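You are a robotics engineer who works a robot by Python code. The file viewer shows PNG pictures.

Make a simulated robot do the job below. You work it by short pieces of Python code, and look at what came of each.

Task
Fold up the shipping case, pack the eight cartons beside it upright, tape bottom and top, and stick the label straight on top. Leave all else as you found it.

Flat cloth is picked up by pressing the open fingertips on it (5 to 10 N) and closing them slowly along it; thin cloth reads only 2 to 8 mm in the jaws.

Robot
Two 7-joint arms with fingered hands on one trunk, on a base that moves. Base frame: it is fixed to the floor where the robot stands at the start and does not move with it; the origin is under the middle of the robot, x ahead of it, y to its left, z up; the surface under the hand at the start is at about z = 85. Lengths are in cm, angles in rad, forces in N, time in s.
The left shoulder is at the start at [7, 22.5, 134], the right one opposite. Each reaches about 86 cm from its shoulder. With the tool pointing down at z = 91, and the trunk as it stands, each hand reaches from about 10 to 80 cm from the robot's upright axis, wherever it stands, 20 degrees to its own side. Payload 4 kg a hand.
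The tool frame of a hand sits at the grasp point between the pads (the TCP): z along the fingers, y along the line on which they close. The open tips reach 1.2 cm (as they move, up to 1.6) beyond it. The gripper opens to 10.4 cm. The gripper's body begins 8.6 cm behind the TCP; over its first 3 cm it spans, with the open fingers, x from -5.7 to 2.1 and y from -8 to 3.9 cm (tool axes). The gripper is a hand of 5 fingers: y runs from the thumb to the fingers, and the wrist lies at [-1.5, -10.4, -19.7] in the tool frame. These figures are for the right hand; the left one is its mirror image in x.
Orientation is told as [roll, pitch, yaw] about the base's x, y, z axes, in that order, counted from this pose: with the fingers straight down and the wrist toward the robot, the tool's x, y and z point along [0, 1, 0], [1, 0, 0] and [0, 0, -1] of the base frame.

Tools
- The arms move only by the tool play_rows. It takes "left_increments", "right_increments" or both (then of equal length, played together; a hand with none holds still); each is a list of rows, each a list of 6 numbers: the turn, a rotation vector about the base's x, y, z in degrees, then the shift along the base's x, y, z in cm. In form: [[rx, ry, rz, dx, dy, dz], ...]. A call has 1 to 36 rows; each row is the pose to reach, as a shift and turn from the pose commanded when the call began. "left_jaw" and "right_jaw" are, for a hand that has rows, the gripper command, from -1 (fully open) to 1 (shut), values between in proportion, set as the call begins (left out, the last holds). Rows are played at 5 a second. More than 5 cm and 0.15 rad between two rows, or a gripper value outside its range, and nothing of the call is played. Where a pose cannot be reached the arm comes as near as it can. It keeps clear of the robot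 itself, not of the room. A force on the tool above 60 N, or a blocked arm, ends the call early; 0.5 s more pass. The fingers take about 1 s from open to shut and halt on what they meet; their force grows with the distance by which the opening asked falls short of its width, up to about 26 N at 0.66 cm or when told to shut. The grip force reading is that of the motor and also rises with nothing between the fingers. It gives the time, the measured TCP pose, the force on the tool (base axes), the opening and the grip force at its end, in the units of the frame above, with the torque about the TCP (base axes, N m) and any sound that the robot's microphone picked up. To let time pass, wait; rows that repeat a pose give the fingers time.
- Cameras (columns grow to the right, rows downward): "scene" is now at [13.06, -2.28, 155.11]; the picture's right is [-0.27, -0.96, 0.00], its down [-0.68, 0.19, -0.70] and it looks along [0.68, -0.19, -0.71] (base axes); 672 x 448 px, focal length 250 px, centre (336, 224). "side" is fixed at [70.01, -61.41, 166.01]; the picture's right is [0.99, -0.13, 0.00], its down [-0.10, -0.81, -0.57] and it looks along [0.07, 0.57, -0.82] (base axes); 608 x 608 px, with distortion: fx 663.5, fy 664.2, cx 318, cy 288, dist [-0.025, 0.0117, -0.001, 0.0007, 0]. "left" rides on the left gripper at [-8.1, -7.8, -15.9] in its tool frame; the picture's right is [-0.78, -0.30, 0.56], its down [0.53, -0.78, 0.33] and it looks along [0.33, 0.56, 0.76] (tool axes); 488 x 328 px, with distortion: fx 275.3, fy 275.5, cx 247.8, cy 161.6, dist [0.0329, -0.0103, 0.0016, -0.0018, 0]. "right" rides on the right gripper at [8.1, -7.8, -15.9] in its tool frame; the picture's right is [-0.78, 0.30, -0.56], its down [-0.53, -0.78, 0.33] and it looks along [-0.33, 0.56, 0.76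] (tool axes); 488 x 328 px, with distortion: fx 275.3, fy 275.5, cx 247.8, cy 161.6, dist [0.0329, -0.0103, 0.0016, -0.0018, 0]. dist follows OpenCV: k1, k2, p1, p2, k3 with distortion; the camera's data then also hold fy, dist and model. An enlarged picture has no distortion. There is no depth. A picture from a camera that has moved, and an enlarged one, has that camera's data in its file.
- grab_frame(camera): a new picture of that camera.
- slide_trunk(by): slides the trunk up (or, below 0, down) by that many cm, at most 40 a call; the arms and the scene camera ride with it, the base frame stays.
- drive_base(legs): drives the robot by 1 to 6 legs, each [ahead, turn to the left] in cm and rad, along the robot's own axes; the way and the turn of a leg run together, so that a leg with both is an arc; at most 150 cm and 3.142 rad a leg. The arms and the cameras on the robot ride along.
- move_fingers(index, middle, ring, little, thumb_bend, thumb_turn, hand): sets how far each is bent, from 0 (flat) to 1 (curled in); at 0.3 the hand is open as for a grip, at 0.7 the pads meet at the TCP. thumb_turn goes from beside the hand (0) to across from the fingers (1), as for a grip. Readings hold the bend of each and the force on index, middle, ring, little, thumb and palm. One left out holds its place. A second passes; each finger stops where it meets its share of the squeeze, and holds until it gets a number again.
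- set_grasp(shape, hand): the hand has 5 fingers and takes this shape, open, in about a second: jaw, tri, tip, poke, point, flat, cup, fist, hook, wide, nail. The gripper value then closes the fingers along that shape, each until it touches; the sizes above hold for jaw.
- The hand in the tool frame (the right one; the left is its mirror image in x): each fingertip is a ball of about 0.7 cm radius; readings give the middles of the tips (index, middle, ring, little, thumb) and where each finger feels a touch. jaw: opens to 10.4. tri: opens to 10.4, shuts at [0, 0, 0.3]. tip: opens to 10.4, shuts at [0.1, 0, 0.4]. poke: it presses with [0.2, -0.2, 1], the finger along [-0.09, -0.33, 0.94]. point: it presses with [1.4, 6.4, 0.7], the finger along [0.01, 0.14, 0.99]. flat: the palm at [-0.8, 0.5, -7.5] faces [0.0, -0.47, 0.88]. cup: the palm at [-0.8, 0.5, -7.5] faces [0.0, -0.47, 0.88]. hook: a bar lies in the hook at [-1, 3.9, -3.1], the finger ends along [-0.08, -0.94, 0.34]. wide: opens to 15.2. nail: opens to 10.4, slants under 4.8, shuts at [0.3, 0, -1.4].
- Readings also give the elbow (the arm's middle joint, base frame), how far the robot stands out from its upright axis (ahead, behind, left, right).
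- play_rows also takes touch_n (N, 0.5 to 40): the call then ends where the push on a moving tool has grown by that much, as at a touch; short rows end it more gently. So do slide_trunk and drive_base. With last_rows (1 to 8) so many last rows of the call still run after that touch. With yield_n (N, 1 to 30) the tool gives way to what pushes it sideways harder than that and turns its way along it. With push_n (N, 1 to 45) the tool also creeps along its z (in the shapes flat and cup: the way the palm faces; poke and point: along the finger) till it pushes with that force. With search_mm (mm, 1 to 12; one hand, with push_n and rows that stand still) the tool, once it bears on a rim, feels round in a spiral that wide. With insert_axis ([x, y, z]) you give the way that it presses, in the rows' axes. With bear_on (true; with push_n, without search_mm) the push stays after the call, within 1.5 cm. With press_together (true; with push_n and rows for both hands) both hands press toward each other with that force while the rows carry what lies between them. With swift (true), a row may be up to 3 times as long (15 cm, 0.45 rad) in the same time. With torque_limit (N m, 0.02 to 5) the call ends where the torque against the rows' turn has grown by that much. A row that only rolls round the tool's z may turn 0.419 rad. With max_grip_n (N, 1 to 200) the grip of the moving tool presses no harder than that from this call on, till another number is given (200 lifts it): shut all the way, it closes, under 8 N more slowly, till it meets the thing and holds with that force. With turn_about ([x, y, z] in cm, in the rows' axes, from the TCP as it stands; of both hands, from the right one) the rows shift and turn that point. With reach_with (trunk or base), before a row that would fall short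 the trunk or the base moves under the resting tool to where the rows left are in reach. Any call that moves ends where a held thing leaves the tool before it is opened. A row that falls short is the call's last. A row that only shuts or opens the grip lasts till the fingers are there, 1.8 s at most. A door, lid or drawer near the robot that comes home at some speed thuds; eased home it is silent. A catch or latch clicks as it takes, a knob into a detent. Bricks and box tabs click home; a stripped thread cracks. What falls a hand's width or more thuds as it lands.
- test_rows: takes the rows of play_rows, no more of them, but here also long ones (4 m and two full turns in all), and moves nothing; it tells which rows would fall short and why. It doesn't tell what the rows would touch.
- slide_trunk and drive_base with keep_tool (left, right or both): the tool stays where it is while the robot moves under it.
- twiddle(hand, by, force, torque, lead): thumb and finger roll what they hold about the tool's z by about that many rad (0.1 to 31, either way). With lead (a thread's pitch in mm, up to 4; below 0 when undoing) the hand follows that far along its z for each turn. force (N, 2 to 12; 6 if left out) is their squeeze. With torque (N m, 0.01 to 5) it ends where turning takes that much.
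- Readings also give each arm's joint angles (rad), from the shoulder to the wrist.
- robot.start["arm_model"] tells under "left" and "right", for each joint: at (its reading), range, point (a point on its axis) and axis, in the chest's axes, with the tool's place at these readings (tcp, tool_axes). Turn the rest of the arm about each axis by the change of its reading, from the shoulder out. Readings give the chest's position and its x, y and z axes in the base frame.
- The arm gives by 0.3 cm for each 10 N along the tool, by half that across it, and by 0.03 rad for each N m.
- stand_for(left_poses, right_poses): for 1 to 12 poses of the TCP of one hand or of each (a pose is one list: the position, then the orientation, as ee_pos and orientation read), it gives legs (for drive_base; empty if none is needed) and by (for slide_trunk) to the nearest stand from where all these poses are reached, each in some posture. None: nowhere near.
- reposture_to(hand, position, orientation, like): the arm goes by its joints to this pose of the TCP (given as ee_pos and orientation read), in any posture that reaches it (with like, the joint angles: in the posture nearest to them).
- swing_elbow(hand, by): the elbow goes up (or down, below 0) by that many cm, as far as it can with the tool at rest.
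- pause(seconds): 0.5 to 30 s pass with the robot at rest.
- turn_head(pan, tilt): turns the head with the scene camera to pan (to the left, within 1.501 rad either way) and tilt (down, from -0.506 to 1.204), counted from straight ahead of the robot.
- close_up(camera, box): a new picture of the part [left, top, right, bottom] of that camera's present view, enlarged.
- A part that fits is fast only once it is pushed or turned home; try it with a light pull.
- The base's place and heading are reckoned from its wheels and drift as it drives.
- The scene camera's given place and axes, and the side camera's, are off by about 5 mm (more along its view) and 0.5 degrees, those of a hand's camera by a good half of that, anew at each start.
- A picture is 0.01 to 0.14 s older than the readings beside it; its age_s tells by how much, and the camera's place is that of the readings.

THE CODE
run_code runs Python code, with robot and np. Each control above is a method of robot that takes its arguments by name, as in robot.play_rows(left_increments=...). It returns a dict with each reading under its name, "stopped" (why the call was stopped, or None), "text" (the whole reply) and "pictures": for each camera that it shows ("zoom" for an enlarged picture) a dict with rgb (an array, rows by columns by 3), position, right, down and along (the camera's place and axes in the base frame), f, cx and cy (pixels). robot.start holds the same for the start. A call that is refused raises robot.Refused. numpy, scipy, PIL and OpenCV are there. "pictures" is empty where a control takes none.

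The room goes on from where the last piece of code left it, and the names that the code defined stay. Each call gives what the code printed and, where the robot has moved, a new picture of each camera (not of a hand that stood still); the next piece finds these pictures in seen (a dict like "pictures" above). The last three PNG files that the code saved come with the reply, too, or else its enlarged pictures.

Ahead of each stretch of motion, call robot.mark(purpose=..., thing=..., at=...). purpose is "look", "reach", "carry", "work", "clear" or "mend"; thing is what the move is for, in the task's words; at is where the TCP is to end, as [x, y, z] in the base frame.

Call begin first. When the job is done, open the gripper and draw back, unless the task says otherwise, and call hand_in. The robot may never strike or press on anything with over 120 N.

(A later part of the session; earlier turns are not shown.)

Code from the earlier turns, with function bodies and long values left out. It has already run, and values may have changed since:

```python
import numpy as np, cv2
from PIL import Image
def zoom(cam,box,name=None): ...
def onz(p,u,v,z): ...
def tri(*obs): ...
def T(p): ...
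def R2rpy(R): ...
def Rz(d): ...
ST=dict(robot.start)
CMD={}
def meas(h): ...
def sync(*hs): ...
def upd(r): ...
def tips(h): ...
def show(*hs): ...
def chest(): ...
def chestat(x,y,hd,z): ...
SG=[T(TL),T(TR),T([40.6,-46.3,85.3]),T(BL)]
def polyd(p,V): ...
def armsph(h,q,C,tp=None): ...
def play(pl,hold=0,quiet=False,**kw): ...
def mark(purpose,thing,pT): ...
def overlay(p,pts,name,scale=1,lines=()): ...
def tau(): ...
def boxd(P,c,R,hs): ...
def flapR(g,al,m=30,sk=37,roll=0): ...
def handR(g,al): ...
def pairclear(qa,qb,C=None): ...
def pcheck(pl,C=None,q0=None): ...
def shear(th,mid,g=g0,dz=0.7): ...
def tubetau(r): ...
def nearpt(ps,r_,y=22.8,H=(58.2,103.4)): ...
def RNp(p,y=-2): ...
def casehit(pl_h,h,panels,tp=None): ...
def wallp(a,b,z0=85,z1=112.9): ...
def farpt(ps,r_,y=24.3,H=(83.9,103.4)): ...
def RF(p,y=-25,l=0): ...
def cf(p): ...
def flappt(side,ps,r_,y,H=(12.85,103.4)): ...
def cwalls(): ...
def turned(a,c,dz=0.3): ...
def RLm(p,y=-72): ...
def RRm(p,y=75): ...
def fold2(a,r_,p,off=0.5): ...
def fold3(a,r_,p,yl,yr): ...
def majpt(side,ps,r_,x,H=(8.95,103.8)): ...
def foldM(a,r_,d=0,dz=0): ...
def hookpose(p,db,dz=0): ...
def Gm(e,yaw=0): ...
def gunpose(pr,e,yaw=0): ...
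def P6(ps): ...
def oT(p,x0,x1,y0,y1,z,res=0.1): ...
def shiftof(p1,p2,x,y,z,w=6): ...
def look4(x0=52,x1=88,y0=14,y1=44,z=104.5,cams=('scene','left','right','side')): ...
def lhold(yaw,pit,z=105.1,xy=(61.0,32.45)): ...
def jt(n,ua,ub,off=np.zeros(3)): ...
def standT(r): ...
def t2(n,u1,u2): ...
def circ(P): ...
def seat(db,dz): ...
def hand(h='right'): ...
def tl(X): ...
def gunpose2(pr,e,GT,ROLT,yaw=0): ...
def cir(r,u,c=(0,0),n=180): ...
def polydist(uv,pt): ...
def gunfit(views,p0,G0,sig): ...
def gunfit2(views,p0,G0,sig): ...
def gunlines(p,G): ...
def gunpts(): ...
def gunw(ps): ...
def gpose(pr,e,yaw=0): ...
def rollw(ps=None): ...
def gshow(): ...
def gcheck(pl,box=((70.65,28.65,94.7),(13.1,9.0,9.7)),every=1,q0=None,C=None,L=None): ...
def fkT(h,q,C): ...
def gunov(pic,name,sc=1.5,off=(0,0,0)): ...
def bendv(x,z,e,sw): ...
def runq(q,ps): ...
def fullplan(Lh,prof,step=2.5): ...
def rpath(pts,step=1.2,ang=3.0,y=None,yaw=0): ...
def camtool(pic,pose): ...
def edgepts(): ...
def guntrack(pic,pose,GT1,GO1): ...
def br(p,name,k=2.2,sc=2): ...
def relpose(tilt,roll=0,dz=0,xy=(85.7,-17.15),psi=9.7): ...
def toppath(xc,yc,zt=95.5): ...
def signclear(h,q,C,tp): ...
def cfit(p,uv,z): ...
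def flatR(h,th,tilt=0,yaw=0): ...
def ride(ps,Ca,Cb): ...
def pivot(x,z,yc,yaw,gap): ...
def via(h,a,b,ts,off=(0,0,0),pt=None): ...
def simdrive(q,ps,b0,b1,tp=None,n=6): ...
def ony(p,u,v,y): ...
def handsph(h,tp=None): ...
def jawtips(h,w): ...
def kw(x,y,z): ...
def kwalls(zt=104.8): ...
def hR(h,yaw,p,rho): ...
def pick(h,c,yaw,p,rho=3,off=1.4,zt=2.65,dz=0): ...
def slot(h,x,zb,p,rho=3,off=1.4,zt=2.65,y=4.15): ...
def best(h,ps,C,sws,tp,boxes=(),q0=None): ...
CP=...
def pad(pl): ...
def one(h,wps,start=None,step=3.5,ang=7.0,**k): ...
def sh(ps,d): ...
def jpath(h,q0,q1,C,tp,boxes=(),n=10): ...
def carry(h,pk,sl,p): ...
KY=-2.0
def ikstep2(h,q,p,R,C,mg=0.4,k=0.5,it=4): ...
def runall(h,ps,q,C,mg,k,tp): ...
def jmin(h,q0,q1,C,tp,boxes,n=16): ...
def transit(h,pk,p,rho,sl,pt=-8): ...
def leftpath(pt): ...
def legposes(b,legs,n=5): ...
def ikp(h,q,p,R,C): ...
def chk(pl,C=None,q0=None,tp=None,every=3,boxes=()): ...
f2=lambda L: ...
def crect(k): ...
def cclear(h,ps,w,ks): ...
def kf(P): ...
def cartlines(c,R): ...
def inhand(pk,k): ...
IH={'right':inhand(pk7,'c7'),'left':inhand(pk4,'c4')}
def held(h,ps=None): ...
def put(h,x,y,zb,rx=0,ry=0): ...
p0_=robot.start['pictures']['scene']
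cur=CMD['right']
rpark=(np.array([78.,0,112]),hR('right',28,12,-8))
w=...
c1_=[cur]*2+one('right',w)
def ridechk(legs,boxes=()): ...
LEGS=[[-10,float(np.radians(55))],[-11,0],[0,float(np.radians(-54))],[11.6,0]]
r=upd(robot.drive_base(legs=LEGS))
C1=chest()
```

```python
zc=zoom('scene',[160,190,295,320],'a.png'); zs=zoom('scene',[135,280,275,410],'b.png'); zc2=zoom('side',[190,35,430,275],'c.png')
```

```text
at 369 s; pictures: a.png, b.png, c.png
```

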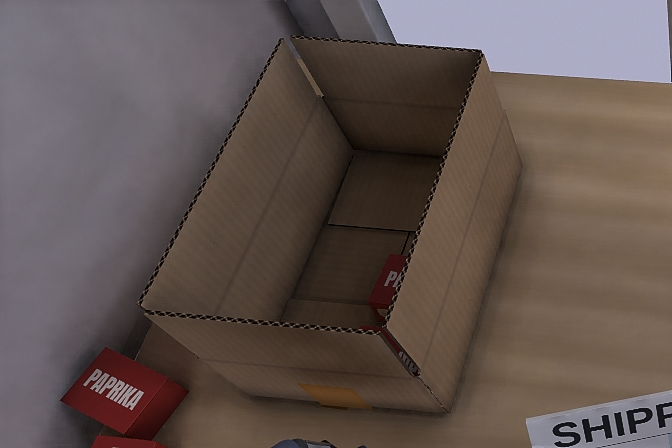

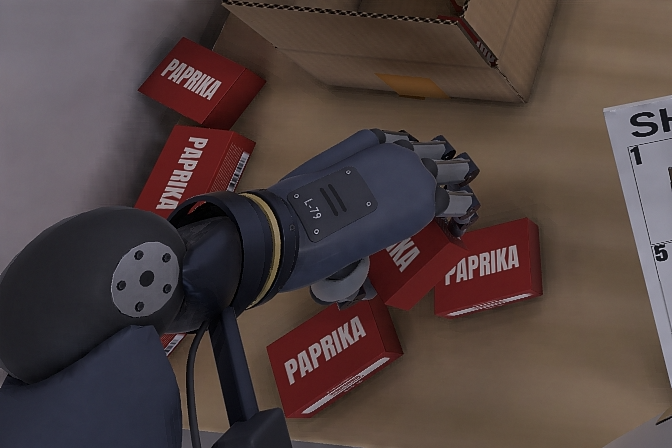

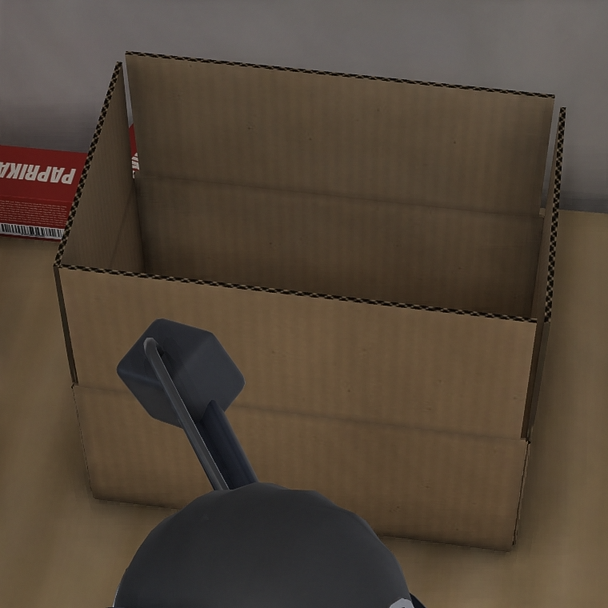

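```python
for n,a,b,z in [('Ln',(141,303),(126,53),104.9),('Lf',(284,39),(554,96),104.85),('Nl',(146,312),(120,63),104.55),('Nr',(380,331),(56,260),104.7),('Rn',(386,325),(61,267),104.8),('Rf',(481,54),(537,320),104.7),('Fl',(291,37),(563,108),104.5)]:
    X,e=tri((zc,*a),(zc2,*b)); print(n,'scene',kf(T(onz(zc,*a,z))).round(2),'side',kf(T(onz(zc2,*b,z))).round(2),'tri',kf(T(X)).round(2),e)
print('c3',cfit(zs,[(184,37),(243,66),(202,124),(138,91)],89.25),CP['c3'])
print('c5',cfit(zs,[(266,346),(365,294),(385,353),(286,416)],89.25),CP['c5'])
print('c6 corners',T(onz(zs,527,216,89.25)),T(onz(zs,530,288,89.25)),T(onz(zs,435,313,89.25)))
print('c2 corners',T(onz(zs,175,124,89.25)),T(onz(zs,233,131,89.25)))
print('sign corner',T(onz(zs,603,109,111.8)))
```

```text
Ln scene [-12.88   8.83 104.9 ] side [-13.01   8.86 104.9 ] tri [-12.95   8.69 105.05] [0.02, 0.02]
Lf scene [ 12.34   8.6  104.85] side [ 12.23   8.74 104.85] tri [ 12.22   8.48 105.02] [0.02, 0.02]
Nl scene [-13.37   8.39 104.55] side [-13.29   8.34 104.55] tri [-13.33   8.47 104.45] [0.0, 0.0]
Nr scene [-12.85  -8.91 104.7 ] side [-12.89  -8.8  104.7 ] tri [-12.86  -8.92 104.79] [0.03, 0.03]
Rn scene [-12.41  -9.23 104.8 ] side [-12.46  -9.39 104.8 ] tri [-12.45  -9.28 104.77] [0.07, 0.07]
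Rf scene [ 12.8   -9.21 104.7 ] side [ 12.7   -9.42 104.7 ] tri [ 12.75  -9.27 104.66] [0.09, 0.09]
Fl scene [ 12.91   8.33 104.5 ] side [ 12.82   8.2  104.5 ] tri [ 12.85   8.26 104.51] [0.05, 0.05]
c3 (array([59.4 , 50.44]), np.float64(6.9), np.float64(5.16), np.float64(71.9), np.float64(74.0)) ((59.85, 50.5), -18)
c5 (array([41.02, 31.18]), np.float64(7.06), np.float64(4.79), np.float64(124.7), np.float64(128.8)) ((41.1, 31.45), 39)
c6 corners [51.08 18.91 89.25] [46.19 17.41 89.25] [44.01 24.04 89.25]
c2 corners [55.63 50.03 89.25] [55.48 44.95 89.25]
sign corner [ 53.64   9.4  111.8 ]
at 369 s; pictures: none, as the robot has not moved
```

```python
KC=np.array([73.9,30.9]); tpl={'left':jawtips('left',5)}
def heldclear(h,ps,boxes):
    V=np.array([[x,y,z] for z in(-2,0) for x in(-2.6,0,2.6) for y in(-3.6,-1.8,0,1.8,3.6)]); m=(99,0)
    for i,x in enumerate(ps):
        c,R=held(h,x); P=V@R.T+c; d=min(boxd(P,np.array(b[0]),Rz(b[2]),np.array(b[1])).min() for b in boxes); m=min(m,(round(float(d),2),i))
    print('carton clear',m)
w=[(np.array([50.5,28,104.]),hR('left',-30,4,2)),(np.array([57,31.5,110.]),hR('left',-16,2,2)),(np.array([65,33,110.]),hR('left',-6,5,2)),put('left',-2.0,3.9,105.8,0,-3)]
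l=one('left',w); 
l2=one('left',[put('left',-2.4,3.9,102.5,0,-2),put('left',-3.3,4.0,94),put('left',-4.6,4.1,87)],l[-1],step=3,ang=4)+[put('left',-4.6,4.1,z) for z in(86.2,85.7)]
for MODEL in ([.6,1],[.5,.5]): q=chk({'left':l+l2},every=0 if MODEL[1]==1 else 3,tp=tpl,boxes=kwalls())
heldclear('left',l+l2,kwalls())
mark('carry','carton',l2[-1][0])
r=play({'left':l})
zl=robot.grab_frame(camera='left')['pictures']['left']; br(zl,'a.png',2,2)
```

```text
n 21 {'l sign': (11.8, 0, 32), 'l err': (-0.0, 20, 0), 'l wall': (9.6, 8, 7), 'l elbwall': (9.6, 8, 7), 'l box': (0.7, 20, 18), 'arms': (31.4, 10, 0)}
0 l [47. 25. 98.] elb [ 13.  20. 112.] [-0.3  0.2 -0.1  2.2  0.6 -1.5 -1. ]
3 l [ 52.  29. 106.] elb [ 17.  27. 112.] [-0.1  0.3 -0.   2.2  0.7 -1.6 -0.6]
6 l [ 60.  32. 110.] elb [ 25.  33. 114.] [ 0.2  0.4 -0.2  2.1  0.6 -1.6 -0.2]
9 l [ 70.  33. 109.] elb [ 35.  33. 117.] [ 0.5  0.3 -0.4  1.7  0.5 -1.6 -0.1]
12 l [ 72.  33. 104.] elb [ 35.  32. 117.] [ 0.5  0.2 -0.5  1.5  0.5 -1.5 -0.1]
15 l [71. 34. 96.] elb [ 34.  31. 116.] [ 0.5  0.2 -0.5  1.4  0.4 -1.3 -0.1]
18 l [69. 34. 90.] elb [ 33.  30. 115.] [ 0.4  0.2 -0.5  1.2  0.4 -1.1 -0.2]
20 l [69. 34. 88.] elb [ 33.  30. 115.] [ 0.4  0.2 -0.5  1.2  0.4 -1.  -0.2]
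n 21 {'l sign': (11.8, 0, 32), 'l err': (-0.0, 20, 0), 'l wall': (14.9, 8, 7), 'l elbwall': (14.9, 8, 7), 'l box': (0.7, 20, 18), 'arms': (31.4, 10, 0)}
carton clear (1.15, 18)
["left joints allow a turn about the tool's z of: [1.92, -1.745]", 'stops so far: 2']
left p [ 71.5   33.57 108.74] rpy [ 2.  9. -2.] F [ 0.1  0.5 -1.6] Tq [ 0.   -0.02 -0.01] w 4.77 ff [5.2, 2.9, 1.1, 0.0, 9.2, 0.0] elb [ 36.  32. 117.] q [ 0.56  0.21 -0.38  1.62  0.43 -1.57 -0.11]
at 372 s; pictures: scene, right, left, side, a.png
```

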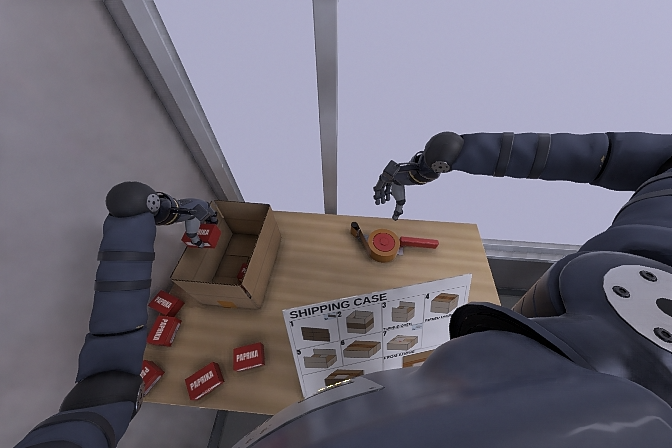

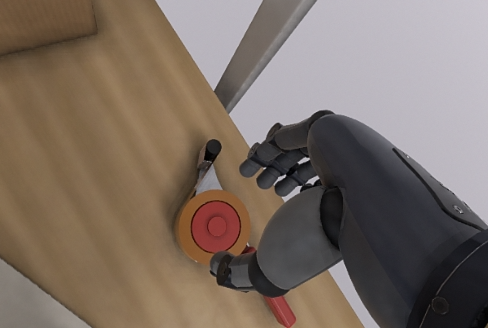

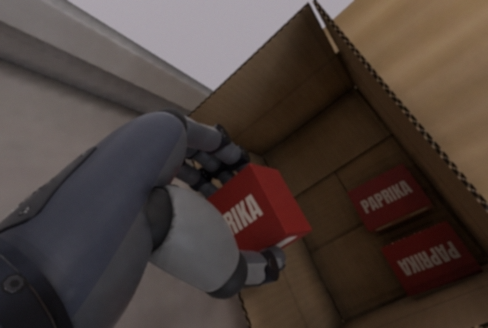

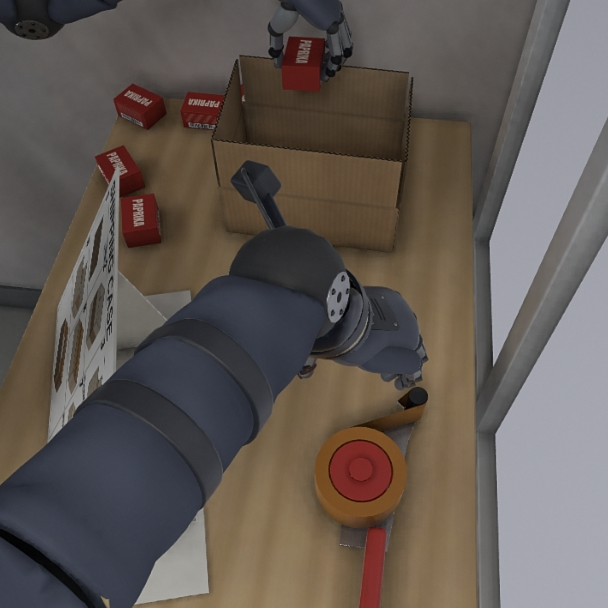

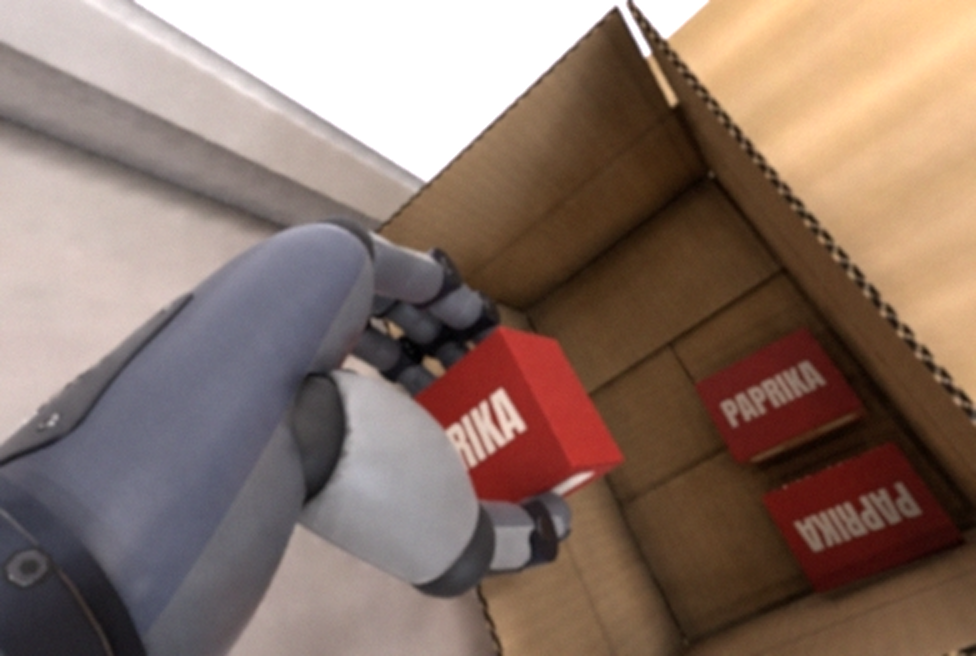

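```python
for n,uv,z in [('far-right',(710,176),85.7),('far-left',(523,308),85.7),('near-left',(685,645),85.7),('right top',(632,5),104.55),('right top',(974,412),104.55),('left top',(479,590),104.65),('left top',(497,653),104.65),('far top',(617,8),104.3),('far top',(382,228),104.3)]:
    print(n,kf(T(onz(zl,*f2([uv])[0],z))).round(2))
for n,L in (('B',[(706,383),(808,328),(862,410),(749,461)]),('A',[(774,492),(893,443),(962,538),(815,591)])): print(n,[kf(T(onz(zl,*uv,89.6)))[:2].round(1).tolist() for uv in f2(L)])
```

```text
far-right [12.52 -9.01 85.7 ]
far-left [12.65  8.54 85.7 ]
near-left [-13.72   8.91  85.7 ]
right top [ 12.04  -9.31 104.55]
right top [ -8.    -9.19 104.55]
left top [ -6.48   8.84 104.65]
left top [ -8.81   9.02 104.65]
far top [ 12.75  -8.81 104.3 ]
far top [ 12.34   7.02 104.3 ]
B [[-0.9, -1.4], [-1.0, -7.9], [-6.1, -7.5], [-5.9, -1.1]]
A [[-7.9, -1.4], [-8.1, -7.7], [-13.0, -7.6], [-12.9, -0.4]]
at 372 s; pictures: none, as the robot has not moved
```

```python
r=play({'left':l2},hold=2); F=T(ST['left_mean force']); print(F,kf(held('left')[0]))
def outpath(h,pk,rho=2,xs=None):
    cur=CMD[h]; x,y,_=kf(cur[0]); yaw0=np.degrees(R2rpy(pk[1]))[2]; xs=min(x+1,3) if xs is None else xs
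    p0=np.degrees(R2rpy(cur[1]))[1]
    return [sh(cur,(0,0,5)),(kw((x+xs)/2,y*.97,100),cur[1]),(kw(xs,y*.9,107.3),hR(h,KY,(p0+3)/2,rho)),(np.array([65,32.,109]),hR(h,yaw0*.15,3,rho*.6)),(np.array([54.5,(32*2+pk[0][1])/3,107.5]),hR(h,yaw0*.4,2,rho*.3))]
CP['c5']=((41.05,31.3),38); pk5=pick('left',*CP['c5'],12,2)
w=outpath('left',pk5)+[(np.array([45.5,30.5,100.]),hR('left',30,8,2)),sh(pk5,(0,0,5)),pk5]
l=[CMD['left']]*2+one('left',w)
for MODEL in ([.6,1],[.5,.5]): q=chk({'left':l},every=0 if MODEL[1]==1 else 4,tp={'left':jawtips('left',7.3)},boxes=kwalls())
if not r['stopped'] and np.linalg.norm(F)<5:
    mark('reach','carton',pk5[0]); r=play({'left':l},left_jaw=-0.42)
zc=zoom('scene',[160,190,295,320],'a.png')
```

```text
["left joints allow a turn about the tool's z of: [1.047, -1.222]", 'stops so far: 2']
left p [69.31 33.74 88.43] rpy [ 2. 12. -2.] F [-0.1 -0.3  0.5] Tq [-0.   -0.02  0.01] w 4.65 ff [5.0, 2.7, 1.4, 0.2, 9.3, 0.0] elb [ 33.  30. 114.] q [ 0.41  0.21 -0.5   1.19  0.42 -1.04 -0.2 ]
[ 0.15  0.18 -0.59] [-4.74  4.08 87.79]
n 21 {'l sign': (11.1, 20, 18), 'l err': (-0.0, 20, 0), 'l wall': (11.1, 11, 7), 'l elbwall': (11.1, 11, 7), 'l box': (0.7, 1, 18), 'arms': (31.7, 8, 0)}
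0 l [69. 34. 88.] elb [ 33.  30. 115.] [ 0.4  0.2 -0.5  1.2  0.4 -1.  -0.2]
4 l [70. 34. 97.] elb [ 33.  31. 115.] [ 0.4  0.3 -0.5  1.4  0.4 -1.3 -0.1]
8 l [ 69.  33. 108.] elb [ 32.  33. 116.] [ 0.4  0.3 -0.4  1.8  0.4 -1.5  0. ]
12 l [ 55.  31. 108.] elb [ 17.  31. 114.] [-0.   0.5 -0.2  2.3  0.3 -1.5  0.3]
16 l [45. 30. 99.] elb [  7.  24. 115.] [-0.4  0.4 -0.2  2.3  0.1 -1.4  0.5]
20 l [42. 30. 88.] elb [  7.  21. 115.] [-0.5  0.3 -0.2  2.  -0.  -1.1  0.5]
n 21 {'l sign': (11.1, 20, 18), 'l err': (-0.0, 20, 0), 'l wall': (14.9, 0, 23), 'l elbwall': (15.6, 7, 7), 'l box': (0.7, 1, 18), 'arms': (31.7, 8, 0)}
["left joints allow a turn about the tool's z of: [4.189, -0.873]", 'stops so far: 2']
left p [41.56 30.12 88.06] rpy [ 2. 12. 38.] F [-0.4  0.  -0.8] Tq [-0.01 -0.    0.03] w 7.34 ff [0.0, 0.1, 0.1, 0.0, 0.0, 0.1] elb [  7.  20. 115.] q [-0.49  0.34 -0.18  2.   -0.04 -1.08  0.52]
at 380 s; pictures: scene, left, side, a.png
```

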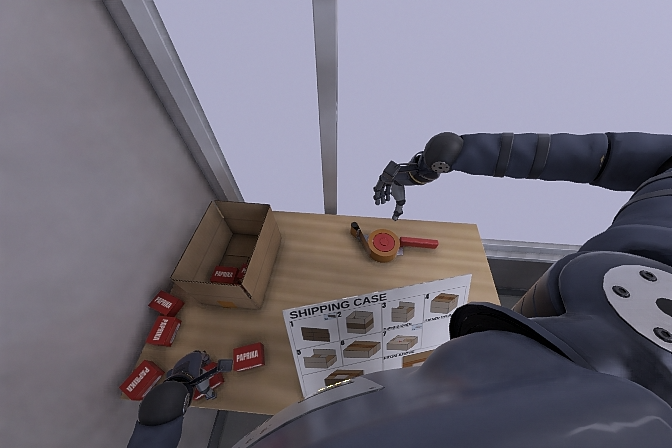

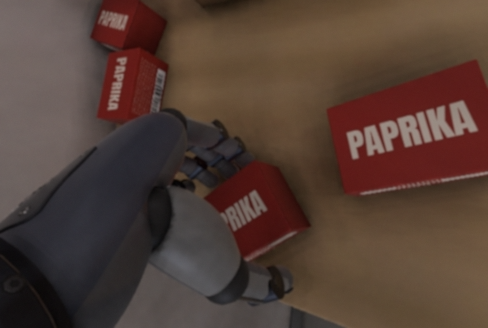

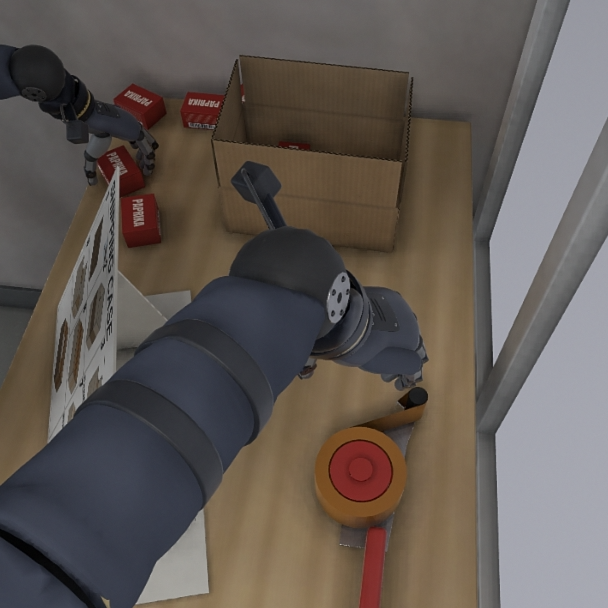

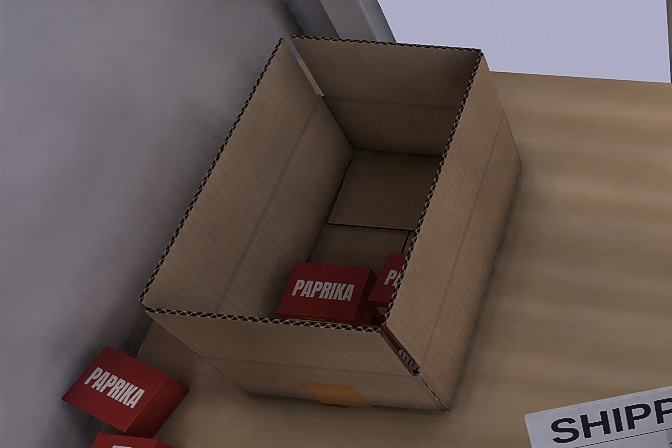

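```python
IH['left']=inhand(pk5,'c5')
def inpath(h,pk,x,y,rho=2,ry=-3):
    yaw0=np.degrees(R2rpy(pk[1]))[2]; top_=put(h,min(x,4.5)+0.3,y*0.93,106.3,0,ry); yt=top_[0][1]
    return [sh(pk,(0,0,4.5)),(np.array([max(pk[0][0]+2,48) if pk[0][0]<52 else 53,(pk[0][1]*2+yt)/3,101.5]),hR(h,yaw0*.65,4,rho*.6)),(np.array([55.5,(pk[0][1]+4*yt)/5,109.3]),hR(h,yaw0*.3,2,rho*.5)),(np.array([65,yt,110.]),hR(h,yaw0*.08,3,rho*.7)),top_,put(h,min(x,5.2)+0.2,y*.95,103.3,0,ry*.7)]
w=inpath('left',pk5,1.3,4.1)+[put('left',1.4,4.0,97),put('left',1.1,4.1,88.8)]
l=[pk5]*4+one('left',w,pk5,step=3.6)
l2=[put('left',x,4.1,z) for x,z in [(0.8,87.7),(-0.2,87.6),(-1.5,87.6),(-2.8,87.6),(-4.0,87.6),(-4.8,87.6),(-4.8,87.6),(-3.8,87.6),(-3.0,87.2),(-2.9,86.4),(-2.9,85.65)]]
for MODEL in ([.6,1],[.5,.5]): q=chk({'left':l+l2},every=0,tp=tpl,boxes=kwalls())
heldclear('left',l+l2,kwalls()); print(len(l),len(l2))
```

```text
n 34 {'l sign': (11.1, 0, 18), 'l err': (-0.0, 33, 0), 'l wall': (9.9, 14, 7), 'l elbwall': (9.9, 14, 7), 'l box': (0.6, 33, 18), 'arms': (30.4, 16, 0)}
n 34 {'l sign': (11.1, 0, 18), 'l err': (-0.0, 33, 0), 'l wall': (14.1, 14, 7), 'l elbwall': (14.1, 14, 7), 'l box': (0.6, 33, 18), 'arms': (30.4, 16, 0)}
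carton clear (1.15, 22)
23 11
at 380 s; pictures: none, as the robot has not moved
```

```python
mark('carry','carton',l2[-1][0])
r=play({'left':l+l2},hold=2,left_jaw=1,max_grip_n=10); print(T(ST['left_mean force']),kf(held('left')[0]))
zl=robot.grab_frame(camera='left')['pictures']['left']; zl2=dict(zl); zl2['rgb']=np.clip(zl['rgb']*2.2,0,255).astype(np.uint8); overlay(zl2,[],'a.png',2,cartlines(*held('left')))
zs=zoom('scene',[110,280,275,410],'b.png')
```

```text
["left joints allow a turn about the tool's z of: [0.873, -1.571]", 'stops so far: 2']
left p [71.06 33.75 88.75] rpy [ 2. 12. -1.] F [-0.1  0.6  2.5] Tq [ 0.03  0.03 -0.01] w 4.86 ff [4.4, 2.0, 1.8, 0.1, 8.4, 0.1] elb [ 35.  31. 116.] q [ 0.5   0.23 -0.61  1.1   0.47 -1.   -0.14]
[0.06 0.28 2.03] [-3.    4.16 88.11]
at 388 s; pictures: scene, left, side, a.png, b.png
```

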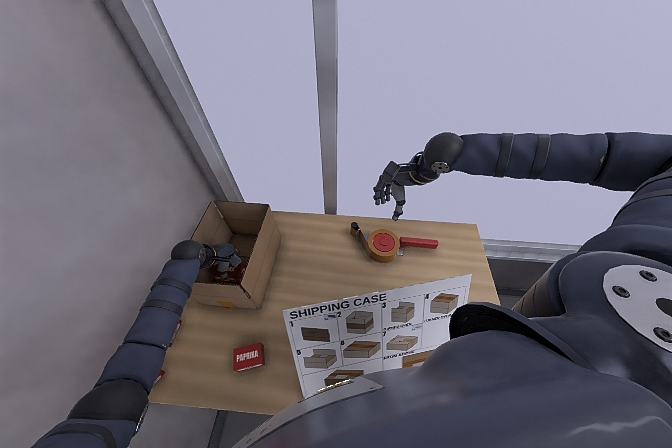

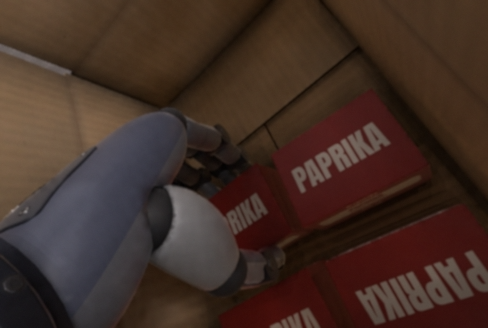

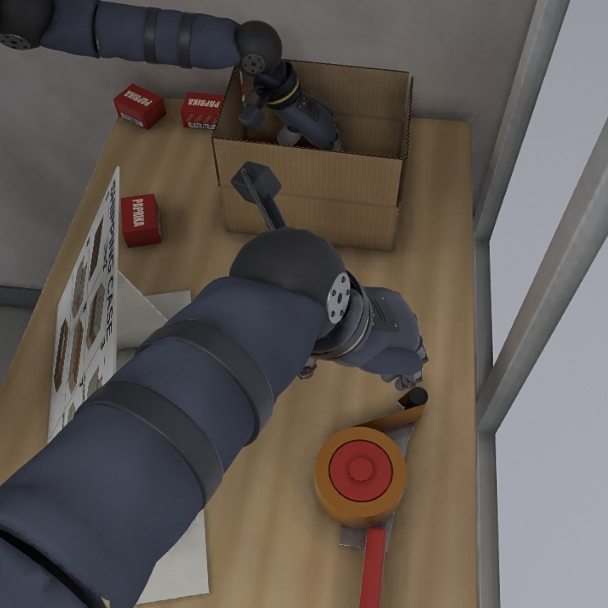

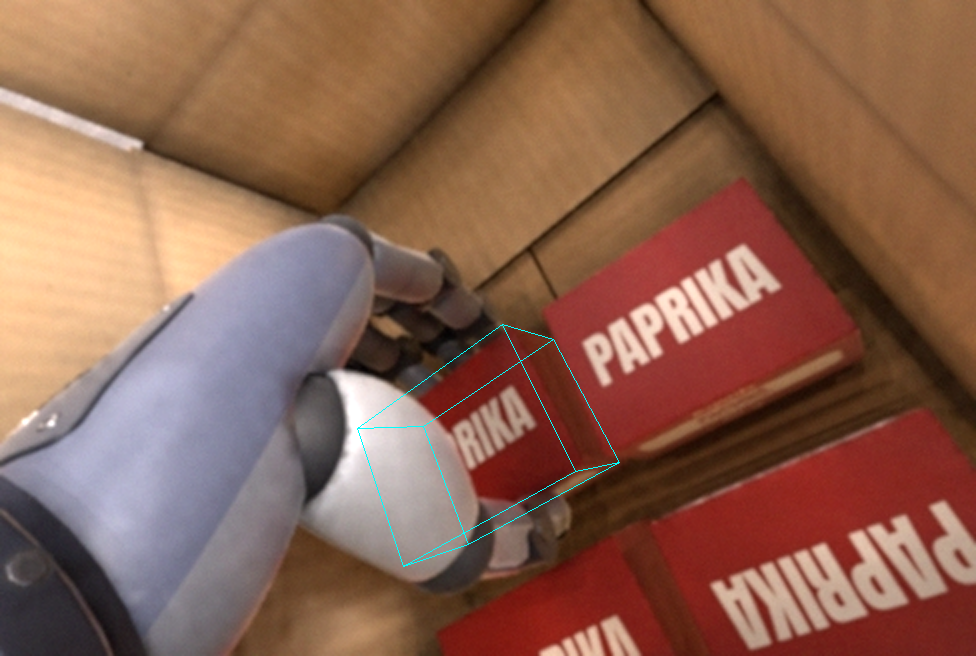

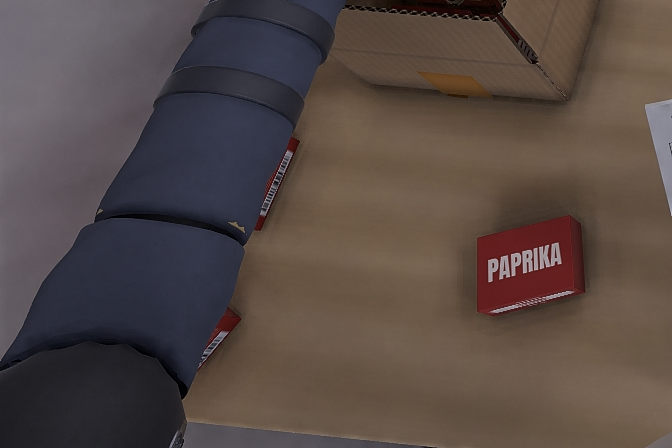

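```python
print('cmd',CMD['left'][0].round(2),'meas',meas('left')[0].round(2),chest()[0])
print('c6',cfit(zs,[(477,237),(569,215),(576,291),(478,311)],89.25),CP['c6'])
CMD['left']=(meas('left')[0]-[0,0,0.08],CMD['left'][1])
def tipsat(h,ps,w=4.8): return jawtips(h,w)@ps[1].T+ps[0]
CP['c6']=((47.45,21.5),18)
pk6=pick('left',*CP['c6'],5,-20,0.6,zt=3.05); print(tipsat('left',pk6)[:,2]-85, cclear('left',pk6,7.3,['c6']))
IHs=IH['left']; IH['left']=inhand(pk6,'c6')
for x,z in ((2.7,87.6),(0.3,87.6),(2.2,85.6)): best('left',put('left',x,-4.1,z),C1,(20,),jawtips('left',5.6),kwalls())
w=outpath('left',pk6)[:4]+[(np.array([54.5,27,107.5]),hR('left',7,2,-6)),(np.array([49.,22.5,99.]),hR('left',15,4,-16)),sh(pk6,(0,0,4.5)),pk6]
l=[CMD['left']]*2+one('left',w)
for MODEL in ([.6,1],[.5,.5]): q=chk({'left':l},every=0 if MODEL[1]==1 else 4,tp={'left':jawtips('left',5.6)},boxes=kwalls())
```

```text
cmd [71.16 33.7  88.3 ] meas [71.06 33.75 88.75] [ 27.42  -5.67 143.72]
c6 (array([47.41, 21.42]), np.float64(7.14), np.float64(5.32), np.float64(106.3), np.float64(109.5)) ((47.4, 21.65), 18)
[2.67 2.05 1.85 2.74 3.08] {'c6': (1.0, 10), 'table': 1.02, 'wall': 24.28}
   sw 20 e0.00 sign 17.2(10) wall 15.4(17) elb [ 39.  28. 116.] 2.1(15) 3.6(34) 3.1(17) 2.6(27) [ 0.6  0.1 -0.4  0.9  0.8 -1.  -0.3]
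   sw 20 e0.00 sign 17.8(11) wall 15.3(17) elb [ 36.  28. 115.] 1.5(16) 6.0(34) 3.1(17) 2.6(27) [ 0.5  0.1 -0.4  1.   0.8 -1.  -0.3]
   sw 20 e0.00 sign 17.0(10) wall 15.3(17) elb [ 39.  28. 116.] 0.4(15) 4.1(34) 2.0(17) 1.8(18) [ 0.5  0.1 -0.4  0.8  0.8 -0.9 -0.4]
n 21 {'l sign': (10.1, 20, 18), 'l err': (-0.0, 20, 0), 'l wall': (11.2, 10, 7), 'l elbwall': (11.2, 10, 7), 'l box': (0.7, 3, 25), 'arms': (31.7, 7, 0)}
0 l [71. 34. 89.] elb [ 35.  31. 116.] [ 0.5  0.2 -0.6  1.1  0.5 -1.  -0.1]
4 l [71. 34. 97.] elb [ 34.  33. 117.] [ 0.5  0.3 -0.6  1.4  0.5 -1.2 -0.1]
8 l [ 70.  33. 108.] elb [ 33.  35. 118.] [ 0.5  0.4 -0.5  1.7  0.5 -1.5  0.1]
12 l [ 56.  28. 108.] elb [ 18.  34. 115.] [ 0.1  0.5 -0.3  2.2  0.5 -1.4  0.3]
16 l [49. 23. 99.] elb [  8.  27. 116.] [-0.4  0.5 -0.3  2.3  0.4 -1.1  0.3]
20 l [48. 21. 88.] elb [  7.  24. 115.] [-0.4  0.4 -0.3  1.9  0.5 -0.7  0.3]
n 21 {'l sign': (10.1, 20, 18), 'l err': (-0.0, 20, 0), 'l wall': (13.2, 9, 7), 'l elbwall': (13.2, 9, 7), 'l box': (0.7, 3, 25), 'arms': (31.7, 8, 0)}
at 388 s; pictures: none, as the robot has not moved
```

```python
pk6=pick('left',*CP['c6'],9,-18,0.6,zt=2.85); print(tipsat('left',pk6)[:,2]-85, cclear('left',pk6,7.3,['c6']))
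IH['left']=inhand(pk6,'c6')
for x,z in ((2.7,87.6),(0.3,87.6),(2.2,85.6)): best('left',put('left',x,-4.1,z),C1,(20,),jawtips('left',5.6),kwalls())
o=outpath('left',pk6)
la=[CMD['left']]*2+one('left',o[:3])
lb=one('left',[o[3],(np.array([54.5,27,107.5]),hR('left',7,4,-6)),(np.array([49.,22.5,99.]),hR('left',15,8,-15)),sh(pk6,(0,0,4.5)),pk6],la[-1])
chk({'left':la+lb},every=0,tp={'left':jawtips('left',5.6)},boxes=kwalls())
mark('clear','carton',la[-1][0]); r=play({'left':la},left_jaw=-0.1)
zl=robot.grab_frame(camera='left')['pictures']['left']; br(zl,'a.png',2,2)
if not r['stopped']:
    mark('reach','carton',pk6[0]); r=play({'left':lb},left_jaw=-0.42,hold=1); print('cmd',CMD['left'][0].round(2))
```

```text
[2.25 1.67 1.52 2.47 3.09] {'c6': (0.96, 10), 'table': 0.62, 'wall': 24.37}
   sw 20 e0.00 sign 16.7(10) wall 15.9(17) elb [ 40.  28. 117.] 3.1(15) 3.3(34) 3.8(20) 2.6(27) [ 0.6  0.1 -0.5  0.9  0.7 -1.  -0.3]
   sw 20 e0.00 sign 17.3(11) wall 15.8(17) elb [ 37.  28. 116.] 2.3(15) 5.7(34) 3.8(20) 2.6(27) [ 0.5  0.1 -0.4  1.   0.7 -1.1 -0.3]
   sw 20 e0.00 sign 16.4(10) wall 15.9(17) elb [ 40.  28. 117.] 1.4(15) 3.8(34) 2.7(17) 1.7(18) [ 0.6  0.  -0.5  0.8  0.8 -1.  -0.4]
n 22 {'l sign': (9.2, 21, 18), 'l err': (-0.0, 21, 0), 'l wall': (13.2, 10, 7), 'l elbwall': (13.2, 10, 7), 'l box': (0.7, 4, 25), 'arms': (31.7, 8, 0)}
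["left joints allow a turn about the tool's z of: [1.745, -1.745]", 'stops so far: 2']
left p [ 72.    33.44 107.29] rpy [ 3.  8. -2.] F [ 0.5  0.2 -0.3] Tq [-0.01 -0.02  0.01] w 5.69 ff [0.1, 0.1, 0.0, 0.0, 0.0, 0.0] elb [ 35.  35. 119.] q [ 0.58  0.32 -0.53  1.6   0.53 -1.44 -0.  ]
["left joints allow a turn about the tool's z of: [3.665, -0.873]", 'stops so far: 2']
left p [47.67 21.09 87.49] rpy [-18.   8.  15.] F [-0.4  0.7 -0.1] Tq [0.02 0.01 0.01] w 7.35 ff [0.0, 0.1, 0.0, 0.0, 0.1, 0.0] elb [  8.  25. 115.] q [-0.37  0.45 -0.37  1.89  0.43 -0.83  0.28]
cmd [47.68 20.94 87.85]
at 394 s; pictures: scene, left, side, a.png
```

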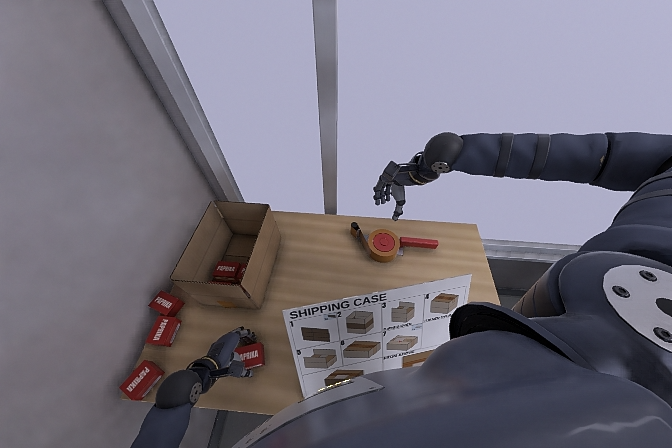

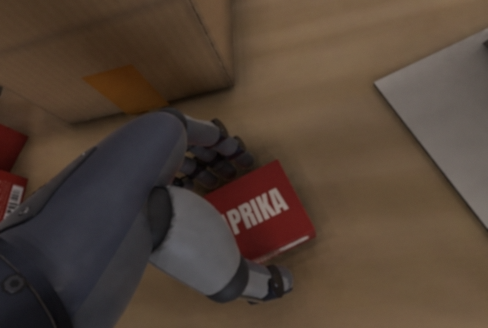

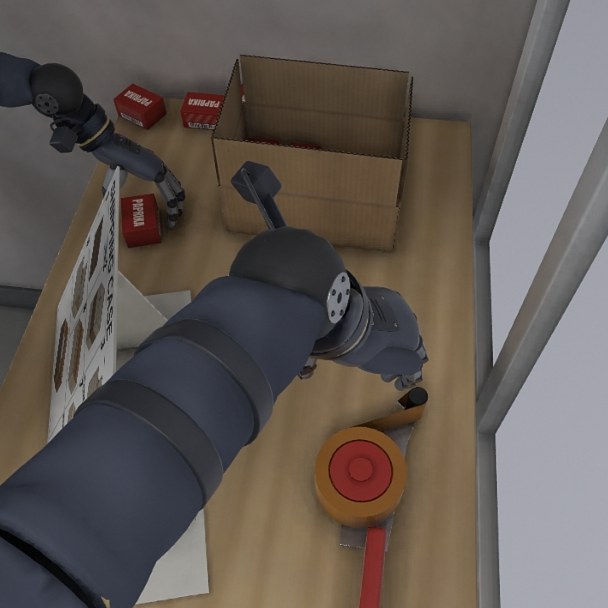

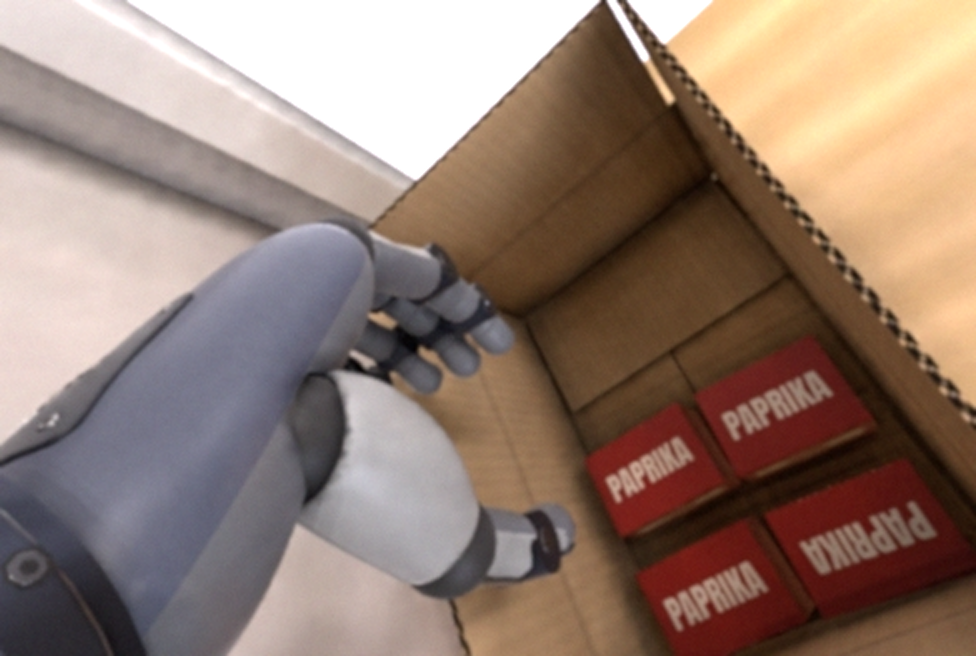

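```python
for n,L in (('BR',[(696,390),(811,336),(876,425),(748,478)]),('BL',[(585,457),(676,403),(726,480),(621,535)]),('AR',[(765,513),(903,459)]),('AL',[(638,574),(749,517)])): print(n,[kf(T(onz(zl,*uv,89.55)))[:2].round(1).tolist() for uv in f2(L)])
CMD['left']=(CMD['left'][0]+[0.1,-0.05,-0.37],CMD['left'][1])
top_=put('left',3.0,-3.7,106.3,0,-2)
w=[sh(pk6,(0,0,4.5)),(np.array([50,23.,101.5]),hR('left',12,5,-17)),(np.array([56,25.5,109.5]),hR('left',6,3,-16)),(np.array([66,26.5,110.]),hR('left',1,5,-17)),top_,put('left',3.0,-3.8,103.3,0,-1),put('left',2.9,-4.0,97),put('left',2.8,-4.1,88.8)]
l=[pk6]*4+one('left',w,pk6,step=3.6)
l2=[put('left',x,-4.1,z) for x,z in [(2.6,87.7),(1.7,87.6),(0.8,87.6),(0.3,87.6),(0.3,87.6),(1.2,87.6),(1.9,87.2),(2.0,86.4),(2.0,85.6)]]
for MODEL in ([.6,1],[.5,.5]): q=chk({'left':l+l2},every=0,tp=tpl,boxes=kwalls())
heldclear('left',l+l2,kwalls()); print(len(l),len(l2))
mark('carry','carton',l2[-1][0])
r=play({'left':l+l2},hold=2,left_jaw=1,max_grip_n=10); print(T(ST['left_mean force']),kf(held('left')[0]))
zl=robot.grab_frame(camera='left')['pictures']['left']; zl2=dict(zl); zl2['rgb']=np.clip(zl['rgb']*2.2,0,255).astype(np.uint8); overlay(zl2,[],'a.png',2,cartlines(*held('left')))
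zd=zoom('side',[100,70,250,150],'b.png')
```

```text
BR [[-0.4, -1.0], [-0.8, -7.7], [-6.2, -7.6], [-5.9, -0.9]]
BL [[-0.6, 7.3], [-0.5, 0.5], [-5.5, 0.2], [-5.7, 7.4]]
AR [[-7.8, -0.7], [-8.0, -7.6]]
AL [[-8.0, 7.5], [-7.6, 0.2]]
n 32 {'l sign': (9.2, 3, 18), 'l err': (-0.0, 31, 0), 'l wall': (12.3, 13, 7), 'l elbwall': (12.3, 13, 7), 'l box': (1.7, 31, 18), 'arms': (29.9, 16, 0)}
n 32 {'l sign': (9.2, 3, 18), 'l err': (-0.0, 31, 0), 'l wall': (13.4, 13, 7), 'l elbwall': (13.4, 13, 7), 'l box': (1.5, 31, 15), 'arms': (29.9, 16, 0)}
carton clear (1.15, 22)
23 9
["left joints allow a turn about the tool's z of: [0.349, -1.571]", 'stops so far: 2']
left p [75.62 26.21 88.89] rpy [-18.   8.  -5.] F [-2.9  0.4  5.7] Tq [0.01 0.02 0.01] w 4.69 ff [4.1, 2.1, 1.8, 0.0, 12.2, 0.0] elb [ 40.  29. 118.] q [ 0.62  0.11 -0.61  0.81  0.89 -0.92 -0.32]
[-1.8   0.24  4.55] [ 1.84 -4.02 88.04]
at 401 s; pictures: scene, left, side, a.png, b.png
```

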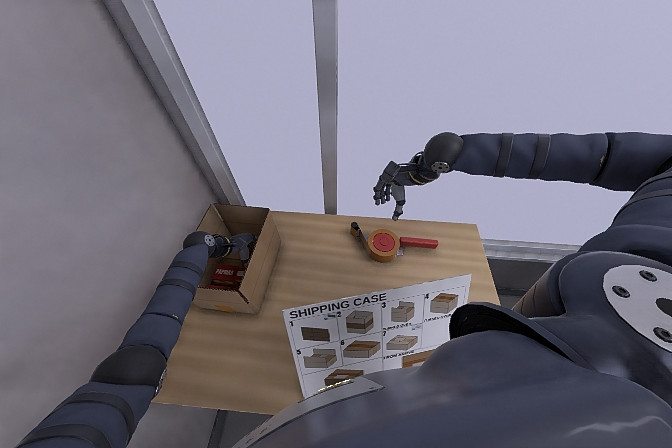

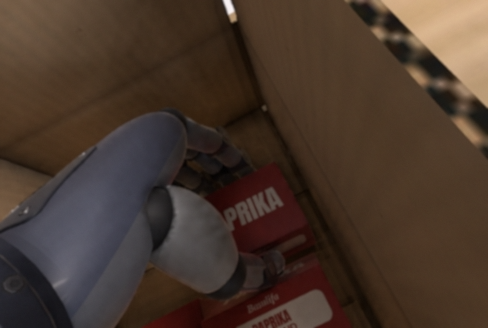

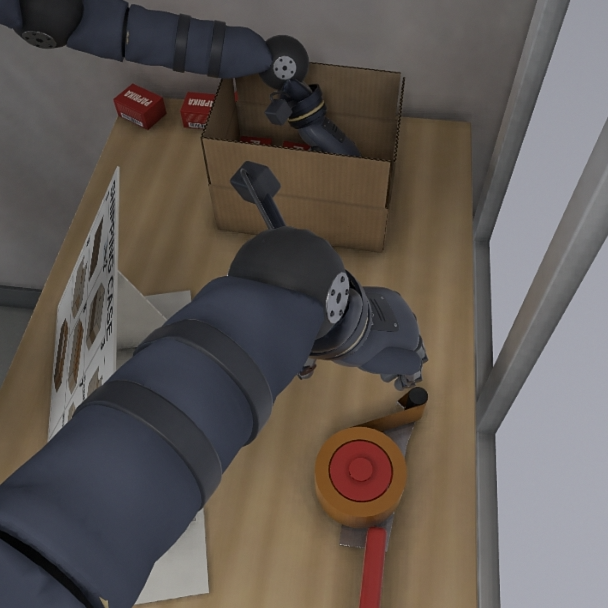

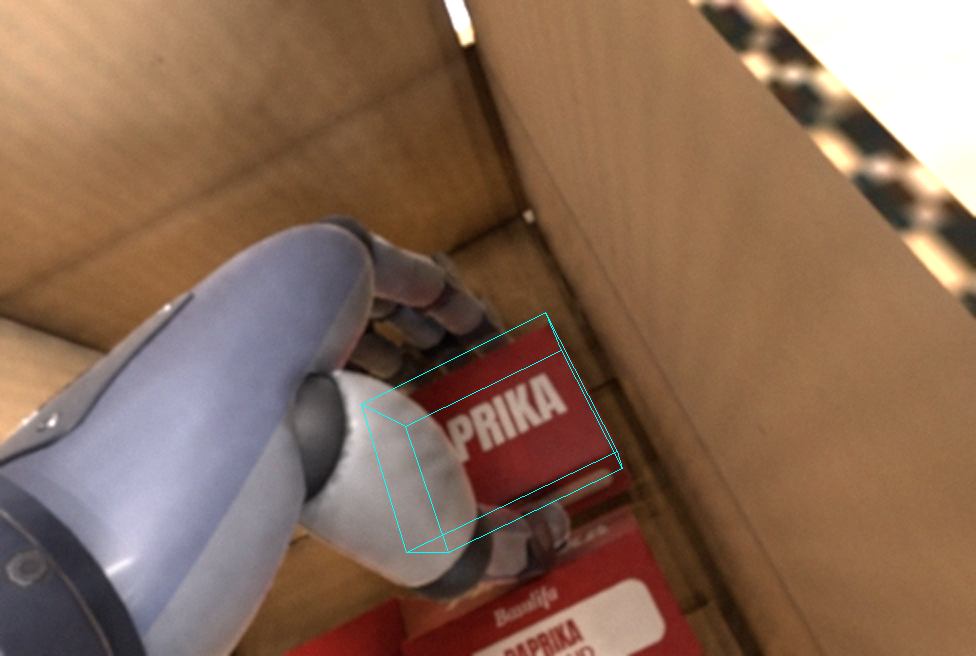

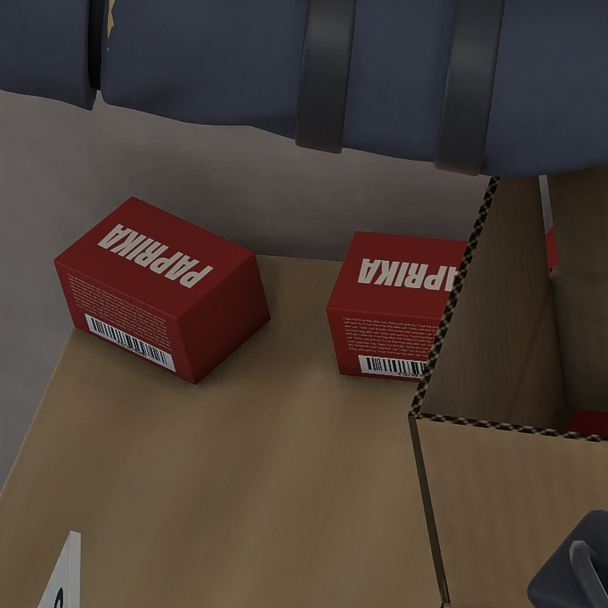

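```python
hand('left'); print(kf(tips('left')).round(2))
zc=zoom('scene',[200,230,270,300],'a.png'); zc['rgb']=np.clip(zc['rgb']*2.0,0,255).astype(np.uint8); Image.fromarray(zc['rgb']).save('a.png')
zl3=zoom('left',[140,150,400,328]); br(zl3,'b.png',2.5,2)
zc2=zoom('side',[180,35,420,275],'c.png')
```

```text
tips [[-0.5, 2.79, 0.42], [1.09, 2.68, 0.31], [2.72, 2.56, 0.02], [4.3, 4.28, -1.24], [0.12, -3.38, 0.27]]
bend [0.54, 0.55, 0.56, 0.44, 0.52, 1.0] ff [4.1, 2.1, 1.8, 0.0, 12.2, 0.0] grip 10.4
['left_touch: [[-0.63, 2.32, 0.32], [0.98, 2.16, 0.26], [2.7, 2.15, -0.02], -, [0.18, -2.85, 0.26]]']
[[ 4.58 -5.37 88.24]
 [ 4.49 -3.82 87.87]
 [ 4.42 -2.18 87.66]
 [ 6.33 -0.38 88.1 ]
 [-1.49 -4.41 89.1 ]]
at 401 s; pictures: a.png, b.png, c.png
```

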